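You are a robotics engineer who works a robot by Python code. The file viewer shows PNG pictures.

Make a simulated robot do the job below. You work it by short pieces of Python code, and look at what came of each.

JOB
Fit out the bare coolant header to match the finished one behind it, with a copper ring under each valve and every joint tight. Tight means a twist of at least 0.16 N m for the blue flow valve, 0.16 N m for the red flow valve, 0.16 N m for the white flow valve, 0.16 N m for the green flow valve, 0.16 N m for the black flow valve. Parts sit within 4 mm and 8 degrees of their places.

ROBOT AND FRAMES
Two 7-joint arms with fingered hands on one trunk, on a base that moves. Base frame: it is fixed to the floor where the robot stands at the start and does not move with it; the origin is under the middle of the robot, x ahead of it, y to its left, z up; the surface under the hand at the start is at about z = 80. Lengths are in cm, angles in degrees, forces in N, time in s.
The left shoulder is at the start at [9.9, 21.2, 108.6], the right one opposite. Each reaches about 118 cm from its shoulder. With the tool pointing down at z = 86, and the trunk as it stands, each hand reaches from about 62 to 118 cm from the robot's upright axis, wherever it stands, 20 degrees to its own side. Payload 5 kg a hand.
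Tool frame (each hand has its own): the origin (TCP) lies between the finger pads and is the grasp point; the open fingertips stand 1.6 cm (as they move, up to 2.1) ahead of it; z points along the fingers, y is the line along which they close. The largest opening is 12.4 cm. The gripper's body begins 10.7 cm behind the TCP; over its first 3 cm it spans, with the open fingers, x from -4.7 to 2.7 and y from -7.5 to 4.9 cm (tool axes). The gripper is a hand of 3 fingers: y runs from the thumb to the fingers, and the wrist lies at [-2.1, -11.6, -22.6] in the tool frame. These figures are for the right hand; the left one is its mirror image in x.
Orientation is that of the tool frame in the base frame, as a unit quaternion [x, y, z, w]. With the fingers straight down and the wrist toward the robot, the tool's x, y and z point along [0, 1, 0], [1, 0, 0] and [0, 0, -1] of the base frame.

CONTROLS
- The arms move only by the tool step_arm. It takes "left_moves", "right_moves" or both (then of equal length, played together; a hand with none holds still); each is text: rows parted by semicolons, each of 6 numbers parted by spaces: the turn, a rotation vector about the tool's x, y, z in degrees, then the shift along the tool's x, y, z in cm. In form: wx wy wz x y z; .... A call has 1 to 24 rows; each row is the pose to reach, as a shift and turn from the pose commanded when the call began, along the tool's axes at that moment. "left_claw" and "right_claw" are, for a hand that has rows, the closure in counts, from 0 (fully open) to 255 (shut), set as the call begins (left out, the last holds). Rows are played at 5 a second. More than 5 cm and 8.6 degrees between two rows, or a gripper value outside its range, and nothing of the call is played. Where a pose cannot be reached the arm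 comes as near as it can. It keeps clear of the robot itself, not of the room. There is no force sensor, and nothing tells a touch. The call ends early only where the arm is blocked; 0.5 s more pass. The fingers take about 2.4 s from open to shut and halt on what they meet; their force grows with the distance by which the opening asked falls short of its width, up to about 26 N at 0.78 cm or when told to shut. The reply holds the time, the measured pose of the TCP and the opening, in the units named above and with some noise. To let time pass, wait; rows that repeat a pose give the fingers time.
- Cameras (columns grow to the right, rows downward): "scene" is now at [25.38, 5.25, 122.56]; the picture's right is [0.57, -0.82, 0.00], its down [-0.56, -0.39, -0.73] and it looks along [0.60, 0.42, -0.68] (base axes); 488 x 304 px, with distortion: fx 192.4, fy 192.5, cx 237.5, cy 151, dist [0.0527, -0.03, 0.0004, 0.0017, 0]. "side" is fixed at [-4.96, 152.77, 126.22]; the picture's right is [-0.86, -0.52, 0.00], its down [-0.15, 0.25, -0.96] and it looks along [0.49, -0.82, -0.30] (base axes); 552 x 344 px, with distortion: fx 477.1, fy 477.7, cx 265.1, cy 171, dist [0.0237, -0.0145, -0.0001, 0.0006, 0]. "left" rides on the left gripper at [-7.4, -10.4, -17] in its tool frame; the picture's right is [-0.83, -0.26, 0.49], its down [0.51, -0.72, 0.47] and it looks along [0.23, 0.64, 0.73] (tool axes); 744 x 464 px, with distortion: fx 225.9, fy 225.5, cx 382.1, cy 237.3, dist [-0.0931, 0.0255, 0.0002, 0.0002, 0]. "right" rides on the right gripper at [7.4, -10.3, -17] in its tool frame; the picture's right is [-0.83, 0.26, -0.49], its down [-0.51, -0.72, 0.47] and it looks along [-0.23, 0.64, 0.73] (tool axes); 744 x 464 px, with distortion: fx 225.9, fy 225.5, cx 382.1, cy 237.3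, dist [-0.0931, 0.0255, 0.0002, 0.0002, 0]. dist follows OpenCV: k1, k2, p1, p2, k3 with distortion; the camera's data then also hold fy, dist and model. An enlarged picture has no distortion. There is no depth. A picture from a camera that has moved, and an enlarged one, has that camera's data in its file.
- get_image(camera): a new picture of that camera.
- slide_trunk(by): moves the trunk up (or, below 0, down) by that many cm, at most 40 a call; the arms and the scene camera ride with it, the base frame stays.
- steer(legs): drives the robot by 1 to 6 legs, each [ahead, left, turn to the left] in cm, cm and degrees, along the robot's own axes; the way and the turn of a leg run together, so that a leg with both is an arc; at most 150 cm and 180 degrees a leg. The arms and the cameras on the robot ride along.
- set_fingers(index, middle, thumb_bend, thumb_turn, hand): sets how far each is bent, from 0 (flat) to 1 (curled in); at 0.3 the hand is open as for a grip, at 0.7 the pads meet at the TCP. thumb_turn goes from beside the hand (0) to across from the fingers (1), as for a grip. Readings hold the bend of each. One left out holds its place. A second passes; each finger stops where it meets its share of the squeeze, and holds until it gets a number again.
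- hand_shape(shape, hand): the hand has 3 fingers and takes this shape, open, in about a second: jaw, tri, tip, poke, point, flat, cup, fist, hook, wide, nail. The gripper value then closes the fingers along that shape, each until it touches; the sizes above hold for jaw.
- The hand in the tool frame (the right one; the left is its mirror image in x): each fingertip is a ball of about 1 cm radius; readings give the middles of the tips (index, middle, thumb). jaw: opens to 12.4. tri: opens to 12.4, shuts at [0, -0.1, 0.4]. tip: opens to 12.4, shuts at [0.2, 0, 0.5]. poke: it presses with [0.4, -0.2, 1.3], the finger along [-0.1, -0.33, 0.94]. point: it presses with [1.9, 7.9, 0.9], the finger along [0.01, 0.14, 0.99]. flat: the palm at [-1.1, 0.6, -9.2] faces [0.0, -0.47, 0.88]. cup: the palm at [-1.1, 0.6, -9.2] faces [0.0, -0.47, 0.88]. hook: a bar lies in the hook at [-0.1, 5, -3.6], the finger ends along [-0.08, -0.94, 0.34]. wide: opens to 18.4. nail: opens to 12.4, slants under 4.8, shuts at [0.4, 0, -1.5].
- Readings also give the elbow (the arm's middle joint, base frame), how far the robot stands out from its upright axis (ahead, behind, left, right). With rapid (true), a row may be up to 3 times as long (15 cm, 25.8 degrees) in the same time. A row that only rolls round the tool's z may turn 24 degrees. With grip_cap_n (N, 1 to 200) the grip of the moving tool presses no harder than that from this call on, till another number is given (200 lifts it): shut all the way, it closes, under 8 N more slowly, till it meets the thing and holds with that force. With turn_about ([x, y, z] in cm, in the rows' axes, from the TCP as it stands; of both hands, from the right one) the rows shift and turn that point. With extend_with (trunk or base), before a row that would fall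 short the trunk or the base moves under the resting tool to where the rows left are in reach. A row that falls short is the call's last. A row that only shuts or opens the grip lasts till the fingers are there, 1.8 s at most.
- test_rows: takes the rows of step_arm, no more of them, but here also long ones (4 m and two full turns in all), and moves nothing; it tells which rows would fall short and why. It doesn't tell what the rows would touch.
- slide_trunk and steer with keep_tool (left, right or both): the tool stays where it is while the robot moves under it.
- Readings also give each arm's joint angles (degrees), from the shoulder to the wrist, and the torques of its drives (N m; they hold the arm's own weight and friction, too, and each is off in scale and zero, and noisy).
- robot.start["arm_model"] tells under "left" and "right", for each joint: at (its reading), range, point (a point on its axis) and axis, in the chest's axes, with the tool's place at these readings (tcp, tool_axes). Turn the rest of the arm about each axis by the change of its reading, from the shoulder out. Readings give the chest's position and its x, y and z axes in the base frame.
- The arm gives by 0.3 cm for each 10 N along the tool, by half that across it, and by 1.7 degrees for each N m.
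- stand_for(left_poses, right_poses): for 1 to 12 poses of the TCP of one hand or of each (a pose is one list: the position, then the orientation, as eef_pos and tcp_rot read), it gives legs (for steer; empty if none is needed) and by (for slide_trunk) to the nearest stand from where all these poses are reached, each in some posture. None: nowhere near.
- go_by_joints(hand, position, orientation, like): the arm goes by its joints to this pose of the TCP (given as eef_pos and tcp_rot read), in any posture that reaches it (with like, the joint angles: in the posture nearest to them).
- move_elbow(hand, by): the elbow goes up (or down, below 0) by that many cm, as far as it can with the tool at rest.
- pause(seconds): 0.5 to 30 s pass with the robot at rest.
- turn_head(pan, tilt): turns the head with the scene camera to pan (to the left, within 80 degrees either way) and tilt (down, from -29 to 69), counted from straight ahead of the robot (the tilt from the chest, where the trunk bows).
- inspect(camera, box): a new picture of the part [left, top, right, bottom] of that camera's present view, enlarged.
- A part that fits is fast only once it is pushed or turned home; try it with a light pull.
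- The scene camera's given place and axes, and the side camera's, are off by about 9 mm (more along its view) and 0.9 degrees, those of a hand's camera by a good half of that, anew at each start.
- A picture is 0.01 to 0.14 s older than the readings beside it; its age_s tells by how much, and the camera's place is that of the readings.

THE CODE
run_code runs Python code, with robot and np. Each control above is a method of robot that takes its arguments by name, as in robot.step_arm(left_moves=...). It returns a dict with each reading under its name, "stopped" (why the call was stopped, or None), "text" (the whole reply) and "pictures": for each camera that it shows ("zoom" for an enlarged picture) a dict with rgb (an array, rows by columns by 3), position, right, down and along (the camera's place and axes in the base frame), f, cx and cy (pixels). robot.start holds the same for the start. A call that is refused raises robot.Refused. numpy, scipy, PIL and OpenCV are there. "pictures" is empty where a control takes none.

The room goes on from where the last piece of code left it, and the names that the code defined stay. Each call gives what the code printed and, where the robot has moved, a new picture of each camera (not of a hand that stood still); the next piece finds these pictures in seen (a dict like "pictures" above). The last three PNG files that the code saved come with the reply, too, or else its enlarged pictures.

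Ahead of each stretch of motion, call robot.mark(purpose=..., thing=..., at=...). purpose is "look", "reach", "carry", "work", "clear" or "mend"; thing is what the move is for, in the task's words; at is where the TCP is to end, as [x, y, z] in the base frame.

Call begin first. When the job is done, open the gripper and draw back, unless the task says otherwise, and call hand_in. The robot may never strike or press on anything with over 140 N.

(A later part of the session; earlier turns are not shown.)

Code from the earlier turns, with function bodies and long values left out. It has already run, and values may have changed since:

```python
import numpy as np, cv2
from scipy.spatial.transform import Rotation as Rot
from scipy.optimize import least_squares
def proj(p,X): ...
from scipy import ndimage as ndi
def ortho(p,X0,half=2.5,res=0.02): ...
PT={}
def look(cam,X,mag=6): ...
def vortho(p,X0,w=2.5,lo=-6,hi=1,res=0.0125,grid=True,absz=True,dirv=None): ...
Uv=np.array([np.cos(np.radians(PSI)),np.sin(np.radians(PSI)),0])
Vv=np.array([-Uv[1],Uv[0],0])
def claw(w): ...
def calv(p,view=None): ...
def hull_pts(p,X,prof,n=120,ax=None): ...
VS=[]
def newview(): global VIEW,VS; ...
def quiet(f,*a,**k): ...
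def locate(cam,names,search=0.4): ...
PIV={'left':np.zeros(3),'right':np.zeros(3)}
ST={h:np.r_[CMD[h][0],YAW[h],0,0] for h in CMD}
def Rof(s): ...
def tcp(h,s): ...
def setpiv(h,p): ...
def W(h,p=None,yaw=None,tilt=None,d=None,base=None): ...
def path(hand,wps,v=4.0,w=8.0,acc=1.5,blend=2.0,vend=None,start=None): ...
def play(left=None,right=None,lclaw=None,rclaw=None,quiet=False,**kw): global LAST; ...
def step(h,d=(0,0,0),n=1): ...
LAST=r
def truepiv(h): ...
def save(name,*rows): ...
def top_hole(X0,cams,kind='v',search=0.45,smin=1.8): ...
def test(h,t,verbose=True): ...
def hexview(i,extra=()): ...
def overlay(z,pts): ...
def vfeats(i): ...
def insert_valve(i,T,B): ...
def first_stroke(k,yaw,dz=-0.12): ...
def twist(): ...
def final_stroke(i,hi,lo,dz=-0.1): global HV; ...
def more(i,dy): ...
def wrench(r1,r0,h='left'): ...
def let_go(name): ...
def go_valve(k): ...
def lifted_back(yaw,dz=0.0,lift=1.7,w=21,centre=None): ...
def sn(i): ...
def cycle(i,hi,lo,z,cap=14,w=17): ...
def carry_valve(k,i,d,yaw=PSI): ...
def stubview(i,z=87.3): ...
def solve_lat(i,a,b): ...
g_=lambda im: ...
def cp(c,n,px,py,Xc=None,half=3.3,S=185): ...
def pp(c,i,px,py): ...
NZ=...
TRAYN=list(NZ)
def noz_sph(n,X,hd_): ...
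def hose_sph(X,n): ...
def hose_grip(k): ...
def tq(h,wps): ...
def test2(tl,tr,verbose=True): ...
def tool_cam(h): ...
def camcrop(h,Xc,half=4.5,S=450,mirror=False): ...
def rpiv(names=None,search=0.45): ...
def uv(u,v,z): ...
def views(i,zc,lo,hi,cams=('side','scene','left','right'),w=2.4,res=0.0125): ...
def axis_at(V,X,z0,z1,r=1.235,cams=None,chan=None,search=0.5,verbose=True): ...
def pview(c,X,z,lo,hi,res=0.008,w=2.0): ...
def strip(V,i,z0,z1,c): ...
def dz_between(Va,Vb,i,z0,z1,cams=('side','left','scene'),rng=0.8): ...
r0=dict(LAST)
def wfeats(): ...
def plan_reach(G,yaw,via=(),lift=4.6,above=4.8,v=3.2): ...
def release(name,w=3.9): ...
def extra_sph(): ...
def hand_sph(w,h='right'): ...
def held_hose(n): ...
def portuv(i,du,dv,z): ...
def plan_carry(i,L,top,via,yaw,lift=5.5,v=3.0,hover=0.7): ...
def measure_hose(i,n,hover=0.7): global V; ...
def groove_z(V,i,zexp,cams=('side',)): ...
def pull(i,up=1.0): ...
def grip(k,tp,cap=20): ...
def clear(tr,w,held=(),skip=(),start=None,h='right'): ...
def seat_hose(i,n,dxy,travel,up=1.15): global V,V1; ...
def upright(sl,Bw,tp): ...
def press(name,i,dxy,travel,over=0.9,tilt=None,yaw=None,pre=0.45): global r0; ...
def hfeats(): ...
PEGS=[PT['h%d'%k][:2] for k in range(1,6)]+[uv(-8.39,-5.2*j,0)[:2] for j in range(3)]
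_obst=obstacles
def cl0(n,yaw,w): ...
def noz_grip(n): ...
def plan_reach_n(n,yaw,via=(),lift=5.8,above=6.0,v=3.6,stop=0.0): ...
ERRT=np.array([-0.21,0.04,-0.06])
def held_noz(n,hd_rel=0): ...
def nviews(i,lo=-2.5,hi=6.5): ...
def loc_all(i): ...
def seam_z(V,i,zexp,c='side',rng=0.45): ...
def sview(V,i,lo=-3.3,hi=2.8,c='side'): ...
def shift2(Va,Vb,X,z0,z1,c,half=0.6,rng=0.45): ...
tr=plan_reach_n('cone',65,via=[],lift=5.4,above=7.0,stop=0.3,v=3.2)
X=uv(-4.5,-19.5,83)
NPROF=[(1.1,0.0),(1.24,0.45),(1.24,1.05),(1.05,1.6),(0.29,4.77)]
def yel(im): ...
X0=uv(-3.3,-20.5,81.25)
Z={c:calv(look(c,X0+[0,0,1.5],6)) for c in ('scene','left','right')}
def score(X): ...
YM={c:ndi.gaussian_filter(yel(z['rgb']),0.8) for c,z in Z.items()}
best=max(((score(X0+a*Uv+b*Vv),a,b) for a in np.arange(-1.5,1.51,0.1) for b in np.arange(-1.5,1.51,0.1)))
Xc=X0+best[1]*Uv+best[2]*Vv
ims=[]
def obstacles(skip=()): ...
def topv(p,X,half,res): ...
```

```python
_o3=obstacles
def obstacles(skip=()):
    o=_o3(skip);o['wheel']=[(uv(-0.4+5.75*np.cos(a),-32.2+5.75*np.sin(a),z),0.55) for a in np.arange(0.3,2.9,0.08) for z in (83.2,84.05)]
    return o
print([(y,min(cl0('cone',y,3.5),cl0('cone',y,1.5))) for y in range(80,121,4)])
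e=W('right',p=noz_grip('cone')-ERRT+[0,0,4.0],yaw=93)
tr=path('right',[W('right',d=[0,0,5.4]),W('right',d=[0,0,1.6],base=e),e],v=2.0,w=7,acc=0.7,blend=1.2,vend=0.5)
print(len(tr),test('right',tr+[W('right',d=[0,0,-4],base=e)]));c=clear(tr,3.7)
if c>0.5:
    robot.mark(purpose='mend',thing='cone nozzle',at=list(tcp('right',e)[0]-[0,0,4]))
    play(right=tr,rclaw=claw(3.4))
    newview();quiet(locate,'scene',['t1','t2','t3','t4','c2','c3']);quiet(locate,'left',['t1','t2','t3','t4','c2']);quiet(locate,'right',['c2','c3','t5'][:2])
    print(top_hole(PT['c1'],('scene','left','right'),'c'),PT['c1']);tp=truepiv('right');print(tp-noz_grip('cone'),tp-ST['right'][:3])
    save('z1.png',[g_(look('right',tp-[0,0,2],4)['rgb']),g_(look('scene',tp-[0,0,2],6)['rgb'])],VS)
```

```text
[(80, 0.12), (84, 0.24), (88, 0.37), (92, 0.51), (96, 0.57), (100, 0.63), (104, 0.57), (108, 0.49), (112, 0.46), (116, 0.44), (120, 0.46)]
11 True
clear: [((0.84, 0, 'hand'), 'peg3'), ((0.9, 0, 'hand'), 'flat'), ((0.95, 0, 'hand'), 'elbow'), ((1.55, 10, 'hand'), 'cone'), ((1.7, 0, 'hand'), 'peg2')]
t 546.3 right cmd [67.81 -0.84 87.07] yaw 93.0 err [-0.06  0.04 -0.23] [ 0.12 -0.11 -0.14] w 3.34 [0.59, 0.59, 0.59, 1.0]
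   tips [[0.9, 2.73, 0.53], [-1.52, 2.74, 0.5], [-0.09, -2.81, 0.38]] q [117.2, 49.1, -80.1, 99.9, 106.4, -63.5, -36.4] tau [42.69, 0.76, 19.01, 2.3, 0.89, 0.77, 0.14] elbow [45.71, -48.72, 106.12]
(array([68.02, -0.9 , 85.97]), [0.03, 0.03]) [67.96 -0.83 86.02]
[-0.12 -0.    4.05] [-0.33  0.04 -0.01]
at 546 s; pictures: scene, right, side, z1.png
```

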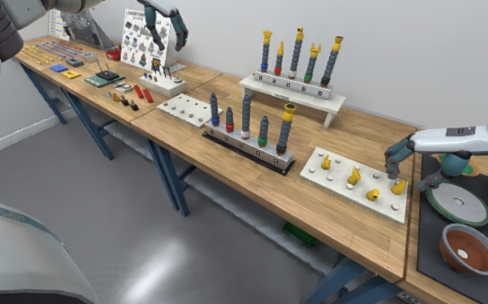

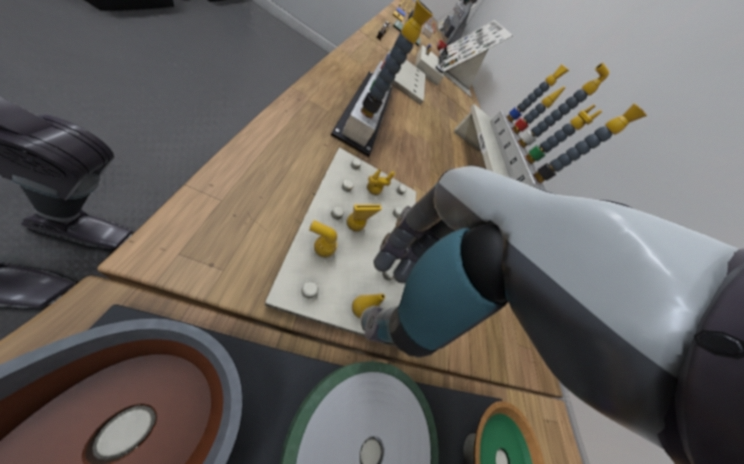

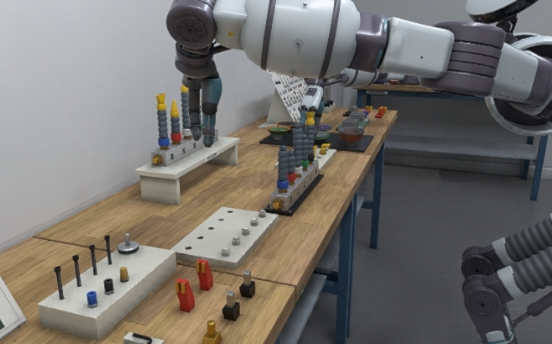

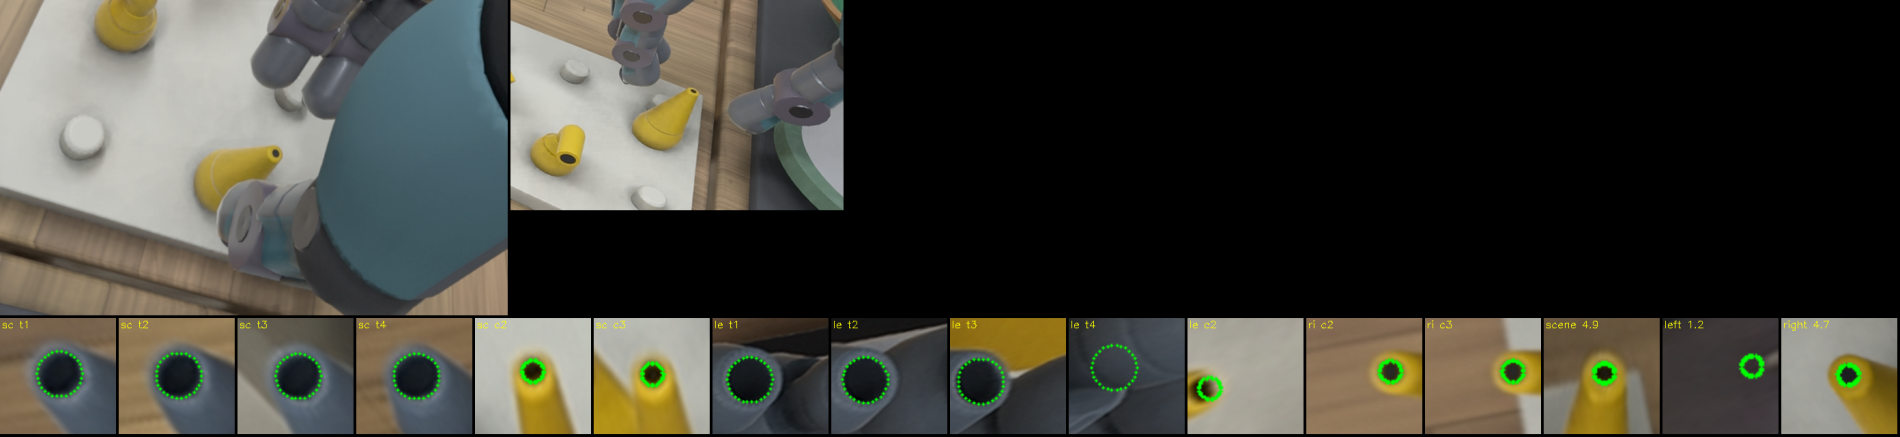

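```python
NZ['cone'][:2]=[67.99,-0.88];PT['c1']=NZ['cone']+[0,0,4.77]
m=noz_grip('cone')-tp
tr=path('right',[W('right',d=m*[1,1,0.35]),W('right',d=m)],v=1.4,acc=0.7,vend=0.3);clear(tr,3.35)
play(right=tr)
tp=rpiv(hfeats());print('to grip',tp-noz_grip('cone'))
quiet(locate,'scene',['t1','t2','t3','t4','c2','c3'])
save('z1.png',[g_(look('right',tp,4)['rgb']),g_(look('scene',tp,6)['rgb'])],VS)
```

```text
clear: [((0.42, 5, 'hand'), 'cone'), ((0.59, 5, 'hand'), 'peg3'), ((0.81, 5, 'hand'), 'wheel'), ((1.16, 5, 'hand'), 'peg4')]
t 547.8 right cmd [67.96 -0.89 83.02] yaw 93.0 err [ 0.05  0.06 -0.07] [ 0.12 -0.11 -0.25] w 3.34 [0.59, 0.59, 0.59, 1.0]
   tips [[0.9, 2.73, 0.53], [-1.52, 2.74, 0.5], [-0.09, -2.81, 0.38]] q [114.8, 49.0, -81.5, 99.2, 105.2, -60.8, -38.2] tau [41.75, 0.95, 18.71, 2.77, 0.89, 0.55, 0.16] elbow [45.5, -48.92, 104.51]
true-cmd [-0.2   0.04 -0.07] true-reading [-0.25 -0.01 -0.  ]
to grip [ 0.13  0.01 -0.06]
at 548 s; pictures: scene, right, side, z1.png
```

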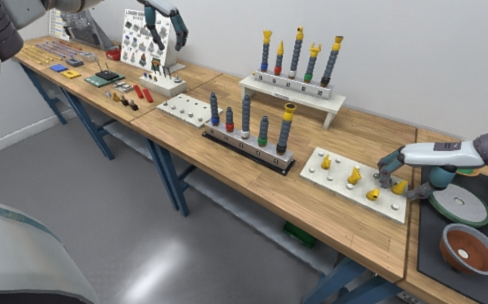

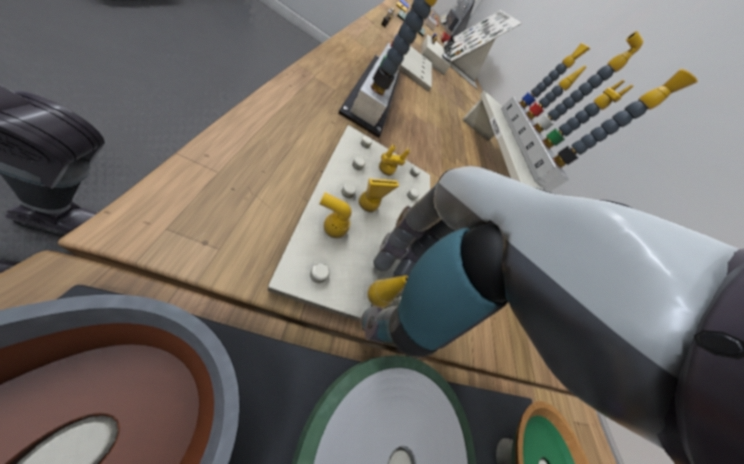

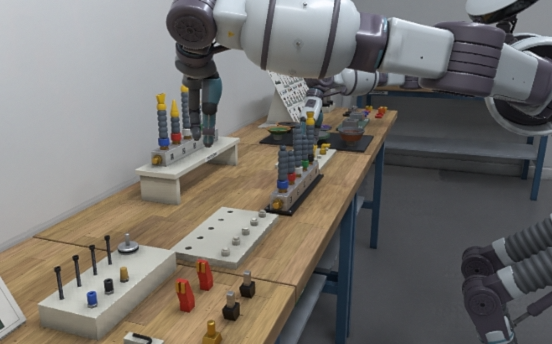

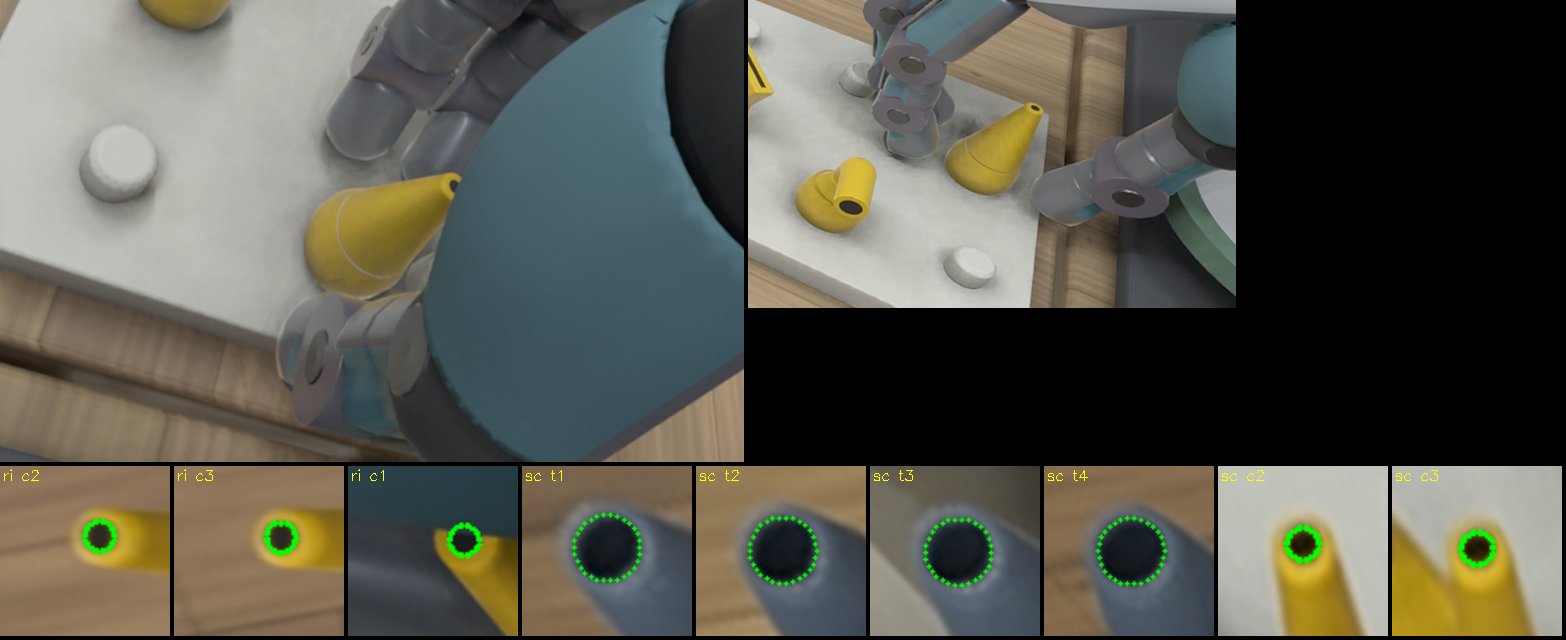

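```python
play(right=step('right',[-0.08,0,0.1]),quiet=True)
play(right=step('right'),rclaw=255,grip_cap_n=20)
tp=rpiv(['c2','c3']);print('to grip',tp-noz_grip('cone'))
quiet(locate,'scene',['t1','t2','t3','t4','c2','c3'])
print(top_hole(PT['c1'],('scene','right'),'c'),PT['c1'])
X=np.r_[NZ['cone'][:2],83]
save('z1.png',[g_(look('right',tp,5)['rgb'])]+[g_(vortho(calv(look(c,X)),X,2.5,-4,3.5,0.0125)) for c in ('right','scene')])
```

```text
t 549.9 right cmd [67.88 -0.89 83.12] yaw 93.0 err [ 0.06 -0.16 -0.11] [ 0.12 -0.11 -0.25] w 1.37 [0.7, 0.65, 0.65, 1.0]
   tips [[0.84, 1.15, 0.48], [-1.66, 1.74, 0.5], [0.1, -1.67, 0.37]] q [114.9, 49.2, -81.4, 99.5, 105.2, -60.9, -38.0] tau [42.36, 1.59, 18.73, 2.8, 0.94, 0.66, 0.1] elbow [45.57, -48.95, 104.46]
true-cmd [-0.28 -0.18 -0.03] true-reading [-0.34 -0.01  0.08]
to grip [-0.03 -0.22  0.08]
(None, None) [67.99 -0.88 86.02]
at 550 s; pictures: scene, right, side, z1.png
```

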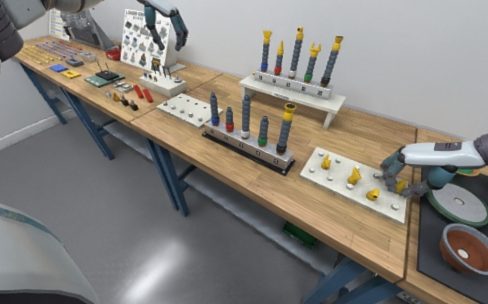

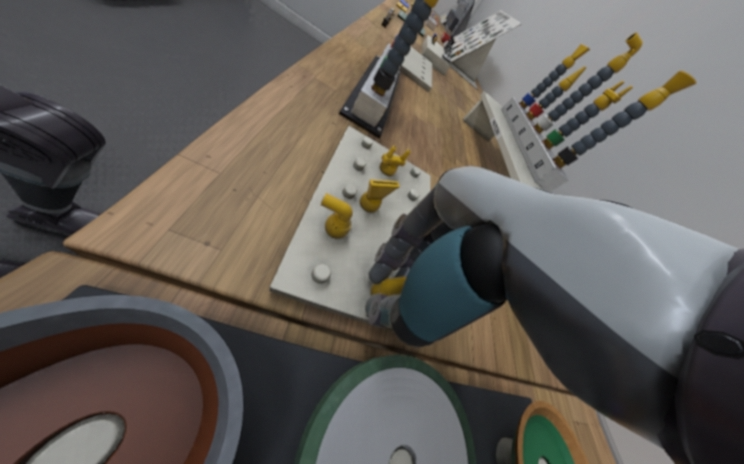

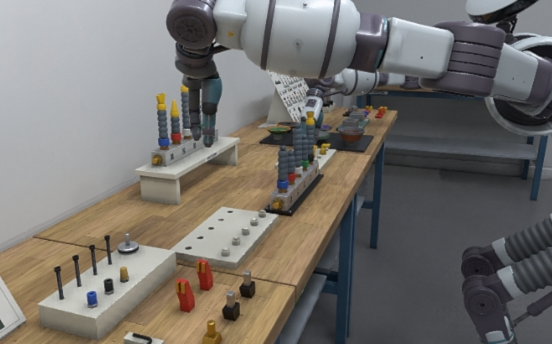

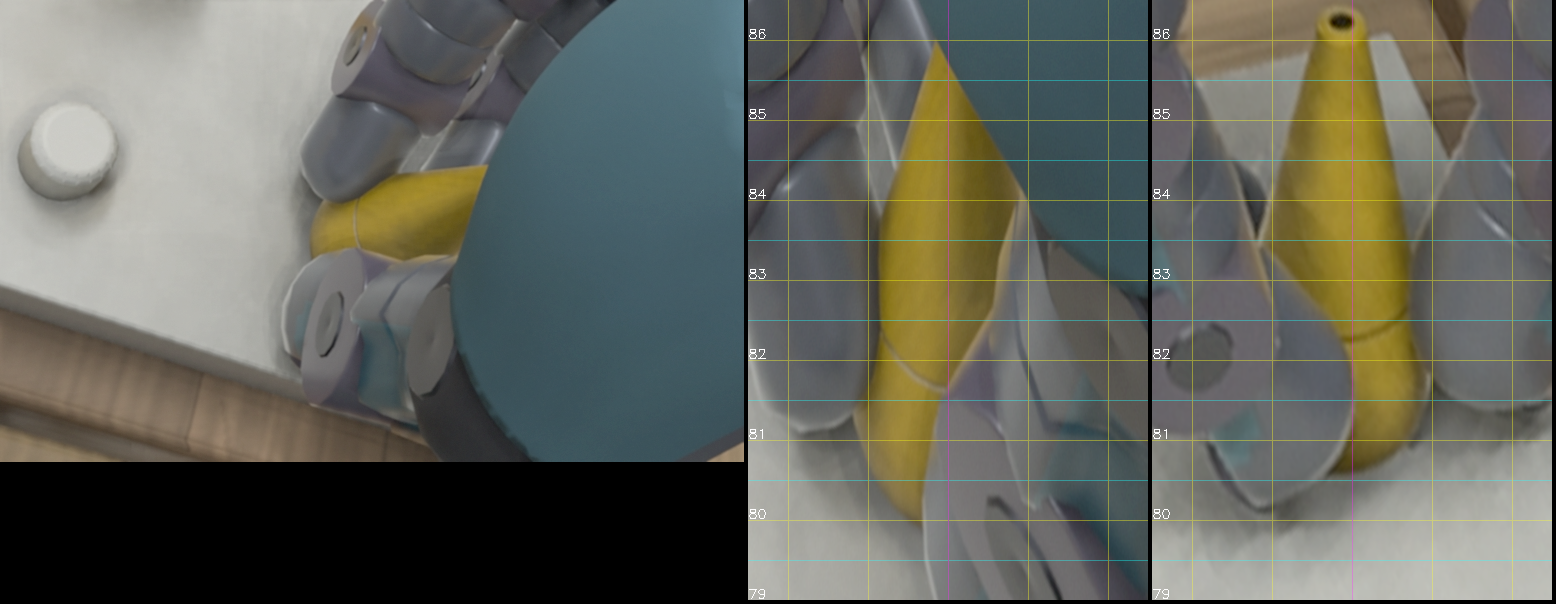

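```python
def axis_in_hand(r=1.96):
    T_=np.array(LAST['right_fingertips'])[:,:2]
    return least_squares(lambda x:np.linalg.norm(T_-x[:2],axis=1)-x[2],[-0.4,0,r]).x
ax=axis_in_hand();print(ax)
NGZ=tp[2]-81.25;setpiv('right',[ax[0],ax[1],0.45])
TRAYN.remove('cone');ERRH=np.array([-0.26,0.07,-0.05])
tr=plan_carry(2,NGZ,PT['t2'][2],[(portuv(5,9.5,-2,0.8),40),(portuv(2,8.5,-0.5,0.8),12)],12,lift=7.0,v=3.6);print(len(tr),test('right',tr));c=clear(tr,2.0,held_noz('cone'),skip=('cone',))
if c>0.55:
    robot.mark(purpose='carry',thing='cone nozzle',at=list(tcp('right',tr[-1])[0]-[0,0,2.1]))
    play(right=tr)
    loc_all(2);V,ims=nviews(2);save('z1.png',ims)
    tp=truepiv('right');print('pivot',tp-PT['t2'],'true-cmd',tp-ST['right'][:3],axis_in_hand())
    print(top_hole(PT['t2']+[0,0,5.5],('scene','left','side','right'),'c',search=0.6)[0]-PT['t2'])
```

```text
[-0.74  0.06  1.92]
26 True
clear: [((0.19, 0, 'held'), 'peg4'), ((0.75, 25, 'held'), 'H2'), ((1.13, 0, 'hand'), 'peg3'), ((1.47, 0, 'hand'), 'wheel')]
at 550 s; pictures: scene, side
```

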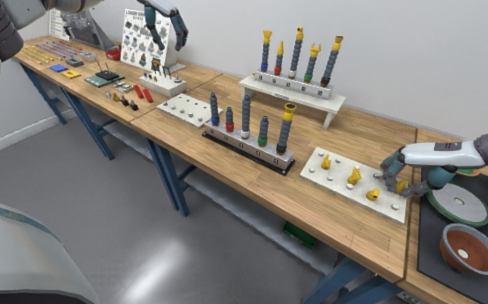

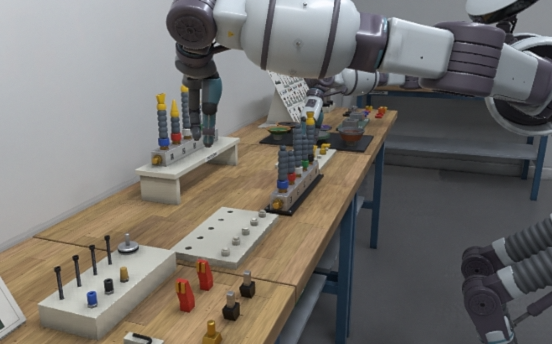

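```python
tr=plan_carry(2,NGZ,PT['t2'][2],[(portuv(5,9.5,-2,0.8),40),(portuv(2,8.5,-0.5,0.8),12)],12,lift=7.0,v=4.3);print(len(tr),test('right',tr));c=clear(tr[2:],2.0,held_noz('cone'),skip=('cone',),start=tr[1])
if c>0.55:
    robot.mark(purpose='carry',thing='cone nozzle',at=list(tcp('right',tr[-1])[0]-[0,0,2.1]))
    play(right=tr)
    loc_all(2);V,ims=nviews(2);save('z1.png',ims)
    tp=truepiv('right');print('pivot',tp-PT['t2'],'true-cmd',tp-ST['right'][:3],axis_in_hand())
    q=top_hole(PT['t2']+[0,0,5.5],('scene','left','side','right'),'c',search=0.6);print(None if q[0] is None else q[0]-PT['t2'],q[1])
```

```text
24 True
clear: [((0.75, 21, 'held'), 'H2'), ((1.21, 0, 'held'), 'peg4'), ((1.99, 10, 'hand'), 'N5')]
t 555.2 right cmd [51.21 47.11 96.61] yaw 12.0 err [ 0.06 -0.08 -0.09] [-0.06 -0.25  0.18] w 1.2 [0.7, 0.66, 0.65, 1.0]
   tips [[0.78, 1.11, 0.49], [-1.57, 1.61, 0.52], [-0.07, -1.7, 0.3]] q [138.4, -11.1, -91.5, 83.9, 65.9, -89.7, 93.7] tau [42.84, 4.27, 17.64, -2.83, -1.09, -0.13, 0.09] elbow [48.44, -0.76, 120.15]
scene ['t4', 't3', 't1', 'c2', 'c3'] pnp scene [-0.03 -0.02  0.01 -0.02 -0.02 -0.  ] res mm [ 0.01 -0.06  0.03 -0.06 -0.02  0.07 -0.13  0.12  0.09 -0.05]
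left ['t3', 't1'] pnp left [ 0.01 -0.    0.   -0.05 -0.17 -0.03] res mm [ 0.01  0.   -0.01 -0.  ]
right ['t4', 't1', 'c2'] pnp right [ 0.   -0.07  0.05 -0.08 -0.03 -0.03] res mm [ 0.06  0.01  0.   -0.02 -0.07  0.01]
pivot [0.08 0.01 2.14] true-cmd [-0.18  0.08  0.  ] [-0.68  0.02  1.82]
[-0.14  0.05  5.5 ] [0.01, 0.01, 0.01]
at 555 s; pictures: scene, right, side, z1.png
```

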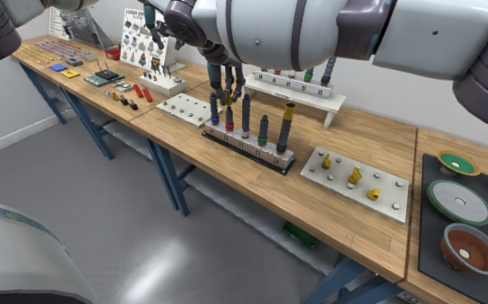

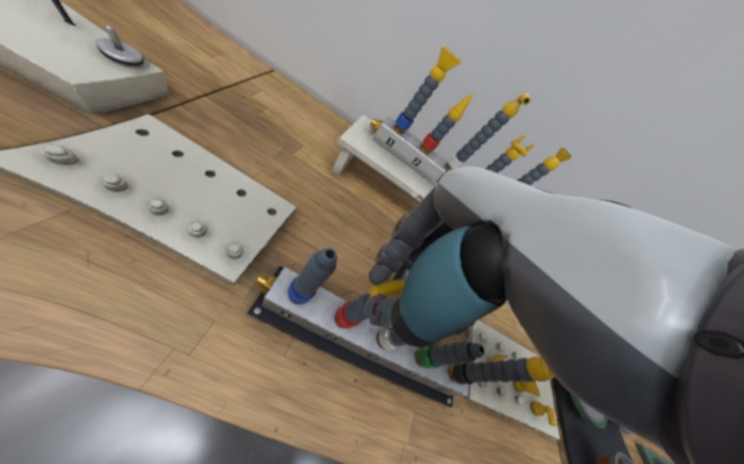

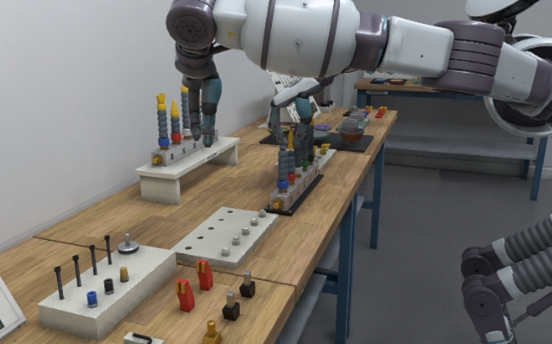

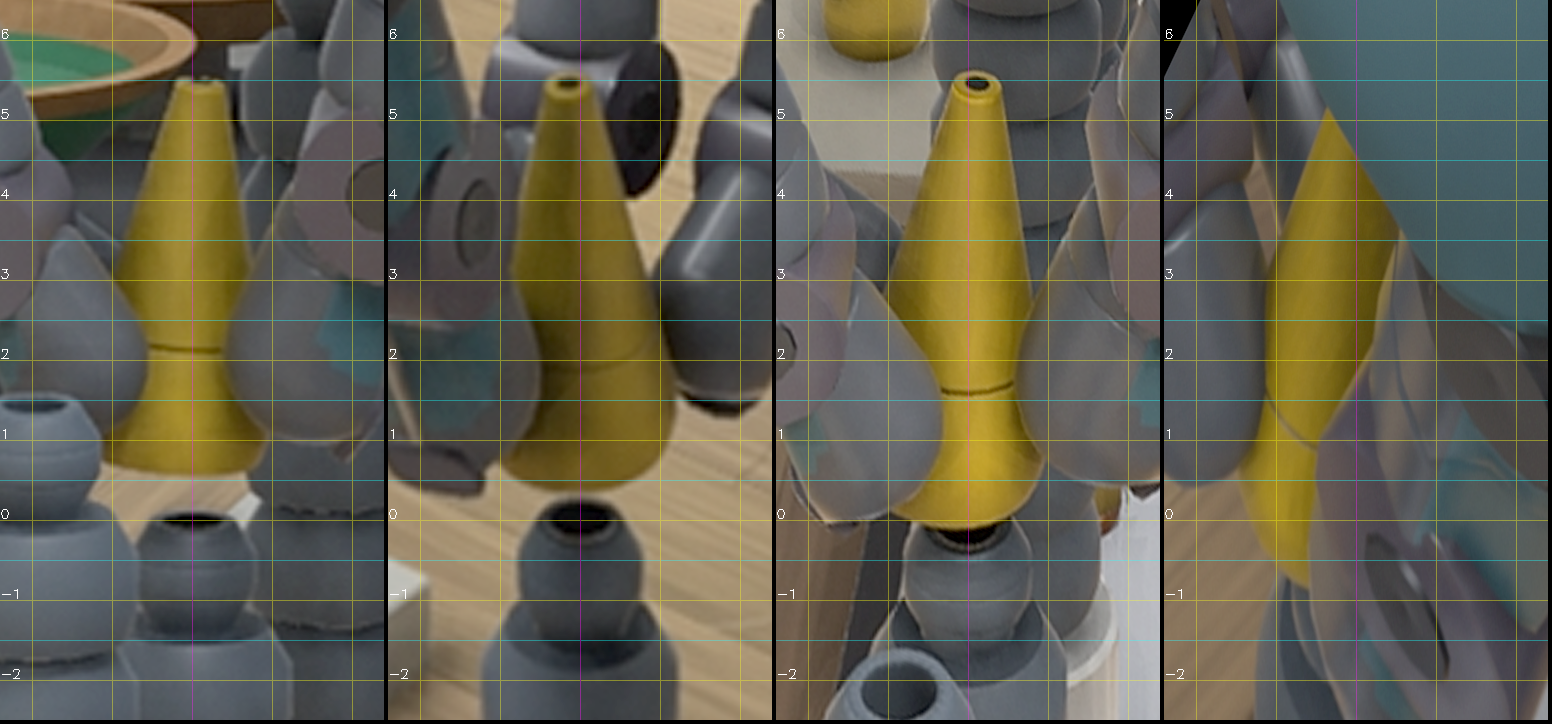

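```python
BULB=[(1.1,0.0),(1.24,0.45),(1.24,1.05),(1.05,1.6)]
def Rax(sl):
    z=np.r_[sl,1.];z/=np.linalg.norm(z);return Rot.from_rotvec(np.cross([0,0,1],z)/max(np.linalg.norm(np.cross([0,0,1],z)),1e-9)*np.arccos(z[2])).as_matrix()
def fit_foot(V,top,h,prof=BULB,rng=0.5,lower=False):
    """foot of a nozzle whose axis passes through top, h above the foot"""
    YM={c:ndi.gaussian_filter(yel(z['rgb']),0.7) for c,z in V.items()}
    def pose(a,b):
        sl=-np.array([a,b])/h;R=Rax(sl);return top-R[:,2]*h,R,sl
    def sc(a,b):
        X,R,sl=pose(a,b);s=0
        for c,z in V.items():
            Q,N=hull_pts(z,X,prof,n=120,ax=R);y=YM[c];f=lambda P:ndi.map_coordinates(y,[P[:,1],P[:,0]],order=1)
            d=max(1.2,0.05*z['f']/np.linalg.norm(X-z['position']));w_=1
            if lower:
                dn=proj(z,X-[0,0,1])[0]-proj(z,X)[0];w_=(N@dn/np.linalg.norm(dn)>-0.3)
            s+=(w_*(np.clip(f(Q-d*N),0,0.55)-1.5*np.clip(f(Q+d*N)-0.1,0,0.45)-np.clip(f(Q+d*N),0,0.1))).sum()
        return s
    b=(0,0)
    for st_,n in ((0.1,int(rng/0.1)),(0.025,3)):
        b=max(((sc(b[0]+i*st_,b[1]+j*st_),b[0]+i*st_,b[1]+j*st_) for i in range(-n,n+1) for j in range(-n,n+1)))[1:]
    X,R,sl=pose(*b);ims=[]
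    for c,z in V.items():
        u,v=proj(z,X+[0,0,1.5])[0];k=3.2*z['f']/((X-z['position'])@z['along'])
        im=g_(cv2.warpAffine(z['rgb'],np.array([[230/k,0,230-u*230/k],[0,230/k,230-v*230/k]]),(460,460),flags=cv2.INTER_CUBIC))
        for q in hull_pts(z,X,prof,n=70,ax=R)[0]: cv2.circle(im,tuple(np.round((q-[u,v])*230/k+230).astype(int)),1,(255,0,0),-1)
        ims.append(im)
    return X,sl,ims
foot,sl,ims=fit_foot(V,q[0],4.77,NPROF);print(foot-PT['t2'],np.degrees(sl));save('z1.png',ims)
```

```text
[0.23 0.22 0.75] [-4.5 -2.1]
at 555 s; pictures: z1.png
```

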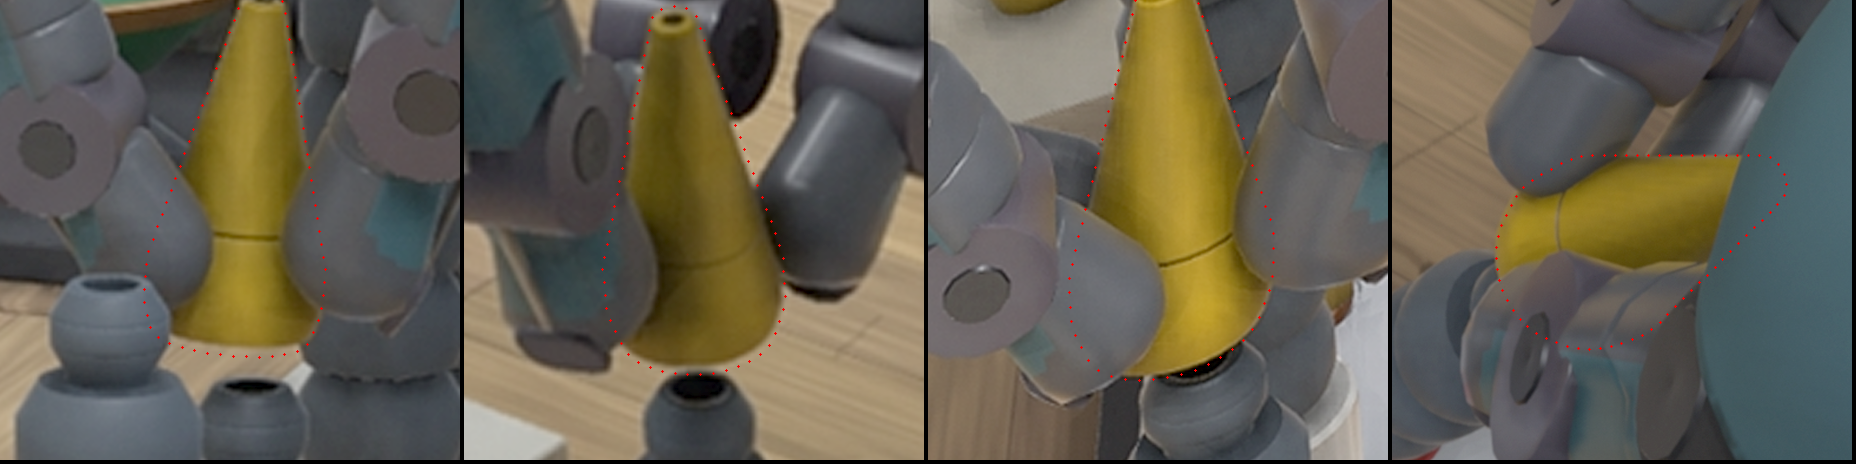

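```python
tp=truepiv('right');foot[2]+=0.1
tl=upright(sl,foot,tp);print(tl,PIV['right'])
print(test('right',[W('right',d=[0,0,-3],tilt=tl)]));clear([W('right',d=np.r_[(PT['t2']-foot)[:2],-2.3],tilt=tl)],2.0,skip=('H2',))
press('cone nozzle',2,(PT['t2']-foot)[:2],2.2,over=1.15,tilt=tl)
V1,im1=nviews(2,-3,4);print('seam',seam_z(V1,2,-0.05));save('z1.png',im1)
q=top_hole(PT['t2']+[0,0,3.3],('scene','left','side'),'c',search=0.4);print(None if q[0] is None else q[0]-PT['t2'],q[1])
```

```text
[ 4.84 -1.12] [-0.56  0.25  1.74]
True
clear: []
t 557.5 right cmd [51.11 46.95 93.26] yaw 12.0 err [ 0.08 -0.09  0.71] [-0.04 -0.41 -0.13] w 1.31 [0.7, 0.66, 0.65, 1.0]
   tips [[0.86, 1.04, 0.37], [-1.51, 1.59, 0.43], [0.08, -1.81, 0.37]] q [135.6, -11.7, -91.2, 81.0, 67.8, -90.1, 91.0] tau [31.95, -0.29, 9.0, 0.17, 1.28, -0.17, -0.06] elbow [48.72, -0.67, 117.87]
by torques: F [ -3.27   1.18 -19.3 ] M [-0.34 -0.38 -0.18] | spring-back [-0.08 -0.17 -2.55] [-2.09  4.34 -0.33]
seam -0.06
[0.06 0.04 3.31] [0.01, 0.01, 0.01]
at 558 s; pictures: scene, right, side, z1.png
```

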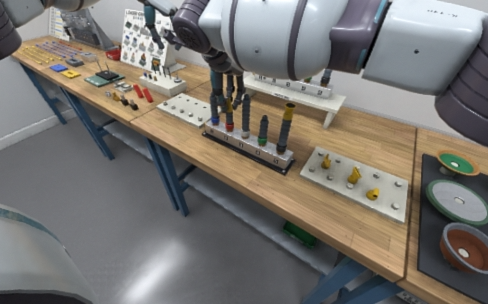

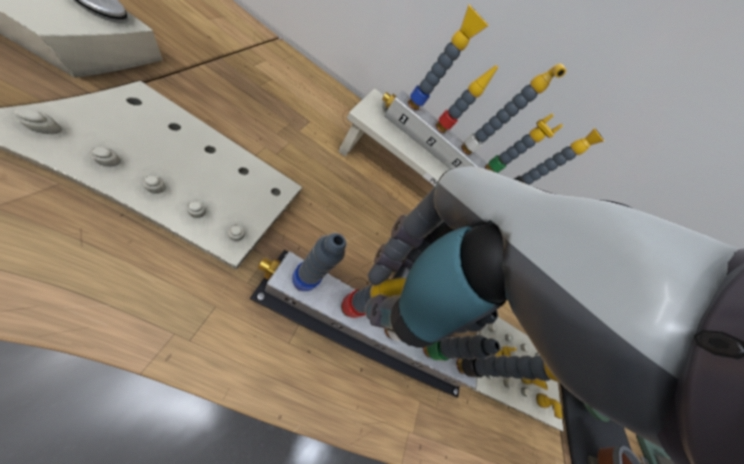

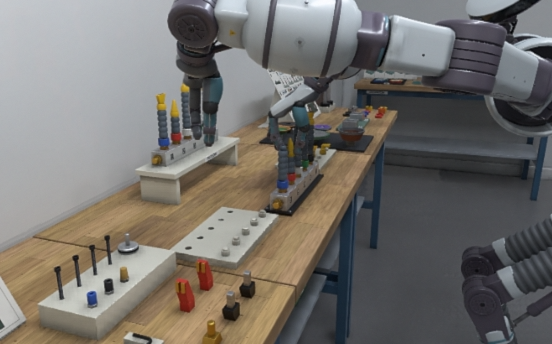

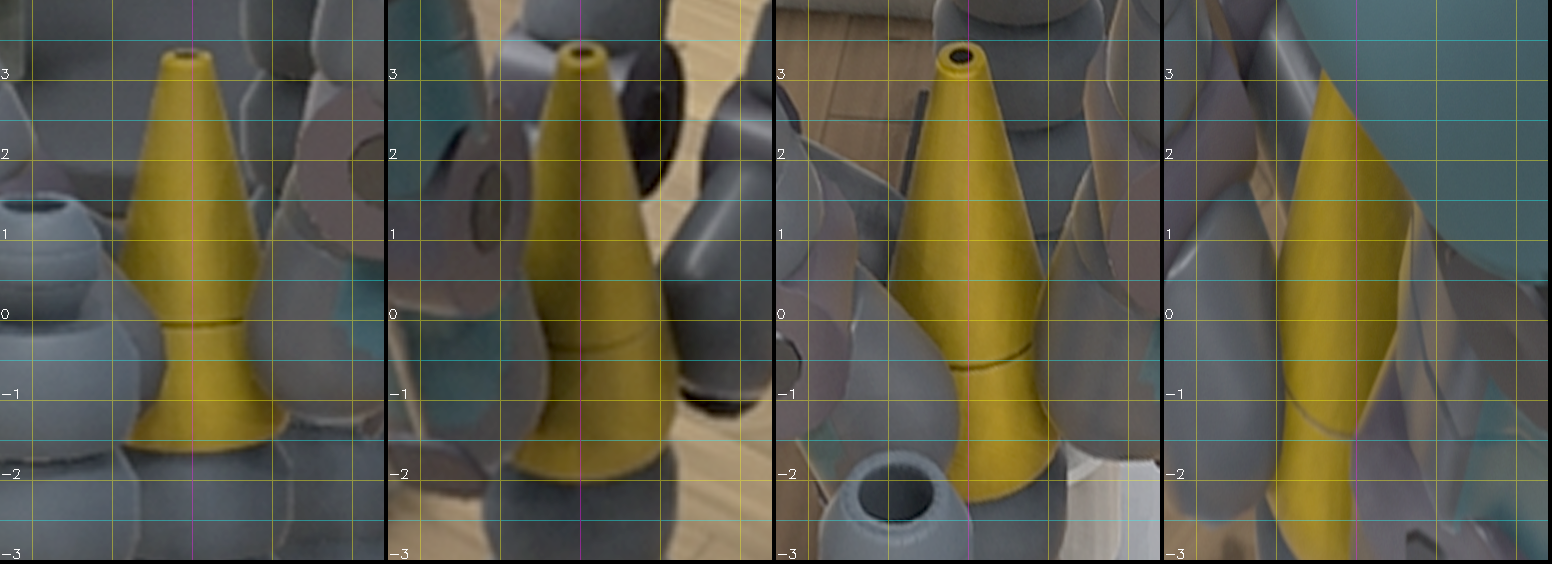

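```python
pull(2,1.25)
V,im2=nviews(2,-3,4);print('seam',seam_z(V,2,0.0));save('z1.png',im1,im2)
q=top_hole(PT['t2']+[0,0,3.35],('scene','left','side'),'c',search=0.4);print(None if q[0] is None else q[0]-PT['t2'],q[1])
```

```text
t 558.8 right cmd [51.11 46.95 94.51] yaw 12.0 err [ 0.09 -0.02 -0.25] [-0.23 -0.11  0.03] w 1.15 [0.7, 0.65, 0.65, 1.0]
   tips [[0.93, 1.02, 0.39], [-1.52, 1.76, 0.49], [-0.04, -1.74, 0.24]] q [135.7, -11.8, -90.8, 81.0, 68.2, -90.6, 90.8] tau [43.25, 1.69, 18.63, -1.47, -0.86, 0.61, 0.24] elbow [48.45, -0.75, 117.91]
by torques: F [-3.14  1.31  0.46] M [ 0.29 -0.37  0.04] | spring-back [-0.07 -0.1  -2.26] [-2.29  4.64 -0.17]
seam -0.06
[0.02 0.04 3.32] [0.01, 0.02, 0.01]
at 559 s; pictures: scene, side, z1.png
```

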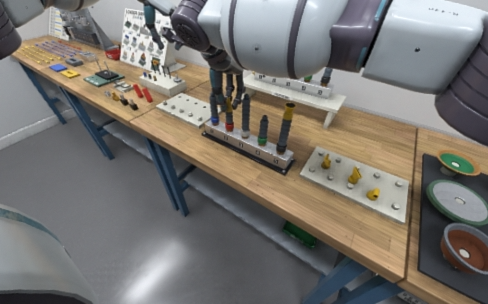

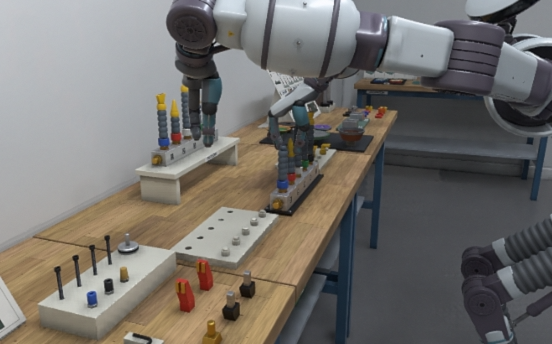

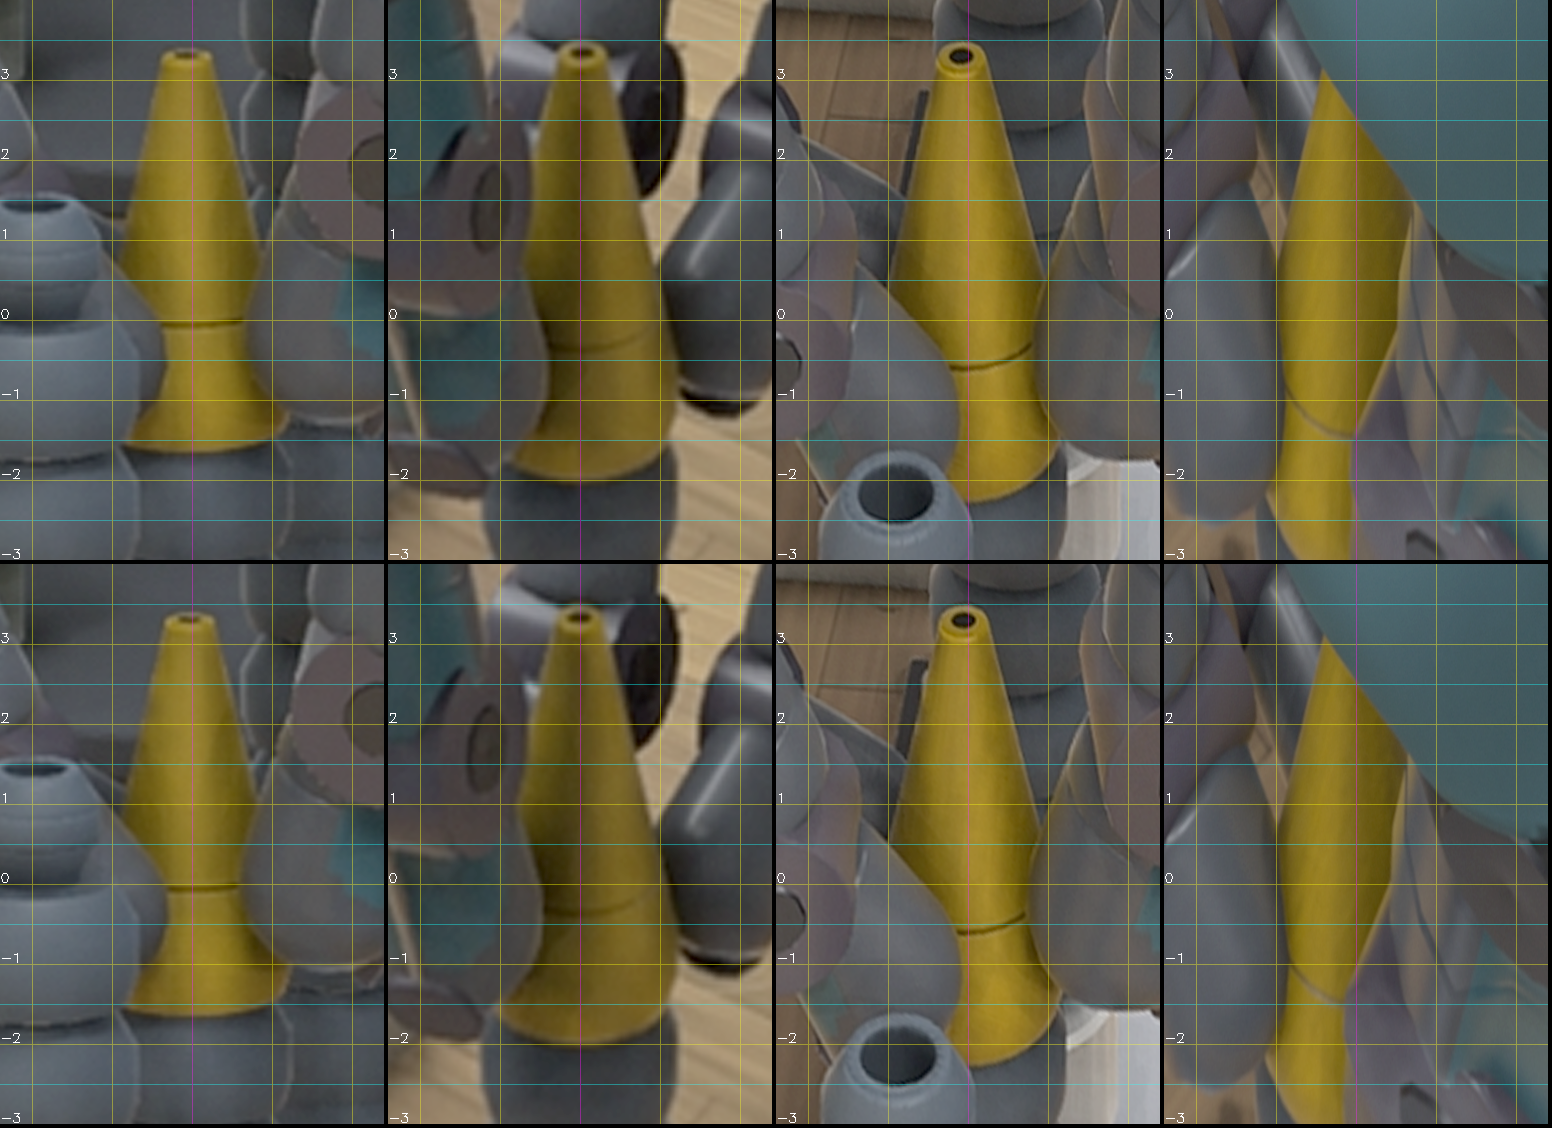

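```python
play(right=step('right',[0,0,0.27]));wrench(LAST,r0,'right');quiet(loc_all,2)
V,im2=nviews(2,-3,4);print('seam',seam_z(V,2,0.0));save('z1.png',im1,im2)
q=top_hole(PT['t2']+[0,0,3.35],('scene','left','side'),'c',search=0.4);print(None if q[0] is None else q[0]-PT['t2'],q[1])
```

```text
t 559.3 right cmd [51.11 46.95 94.78] yaw 12.0 err [ 0.17 -0.   -0.43] [-0.17 -0.02 -0.05] w 1.15 [0.7, 0.65, 0.66, 1.0]
   tips [[0.85, 1.0, 0.39], [-1.52, 1.76, 0.49], [-0.04, -1.74, 0.24]] q [135.7, -11.8, -90.7, 81.0, 68.2, -90.7, 90.7] tau [46.35, 2.01, 20.99, -1.99, -1.18, 0.61, 0.24] elbow [48.45, -0.75, 117.91]
by torques: F [-3.08  2.08  6.09] M [-0.01 -0.15 -0.02] | spring-back [ 0.01 -0.08 -2.17] [-2.22  4.74 -0.24]
seam -0.05
[0.01 0.03 3.32] [0.01, 0.01, 0.01]
at 559 s; pictures: scene, side, z1.png
```

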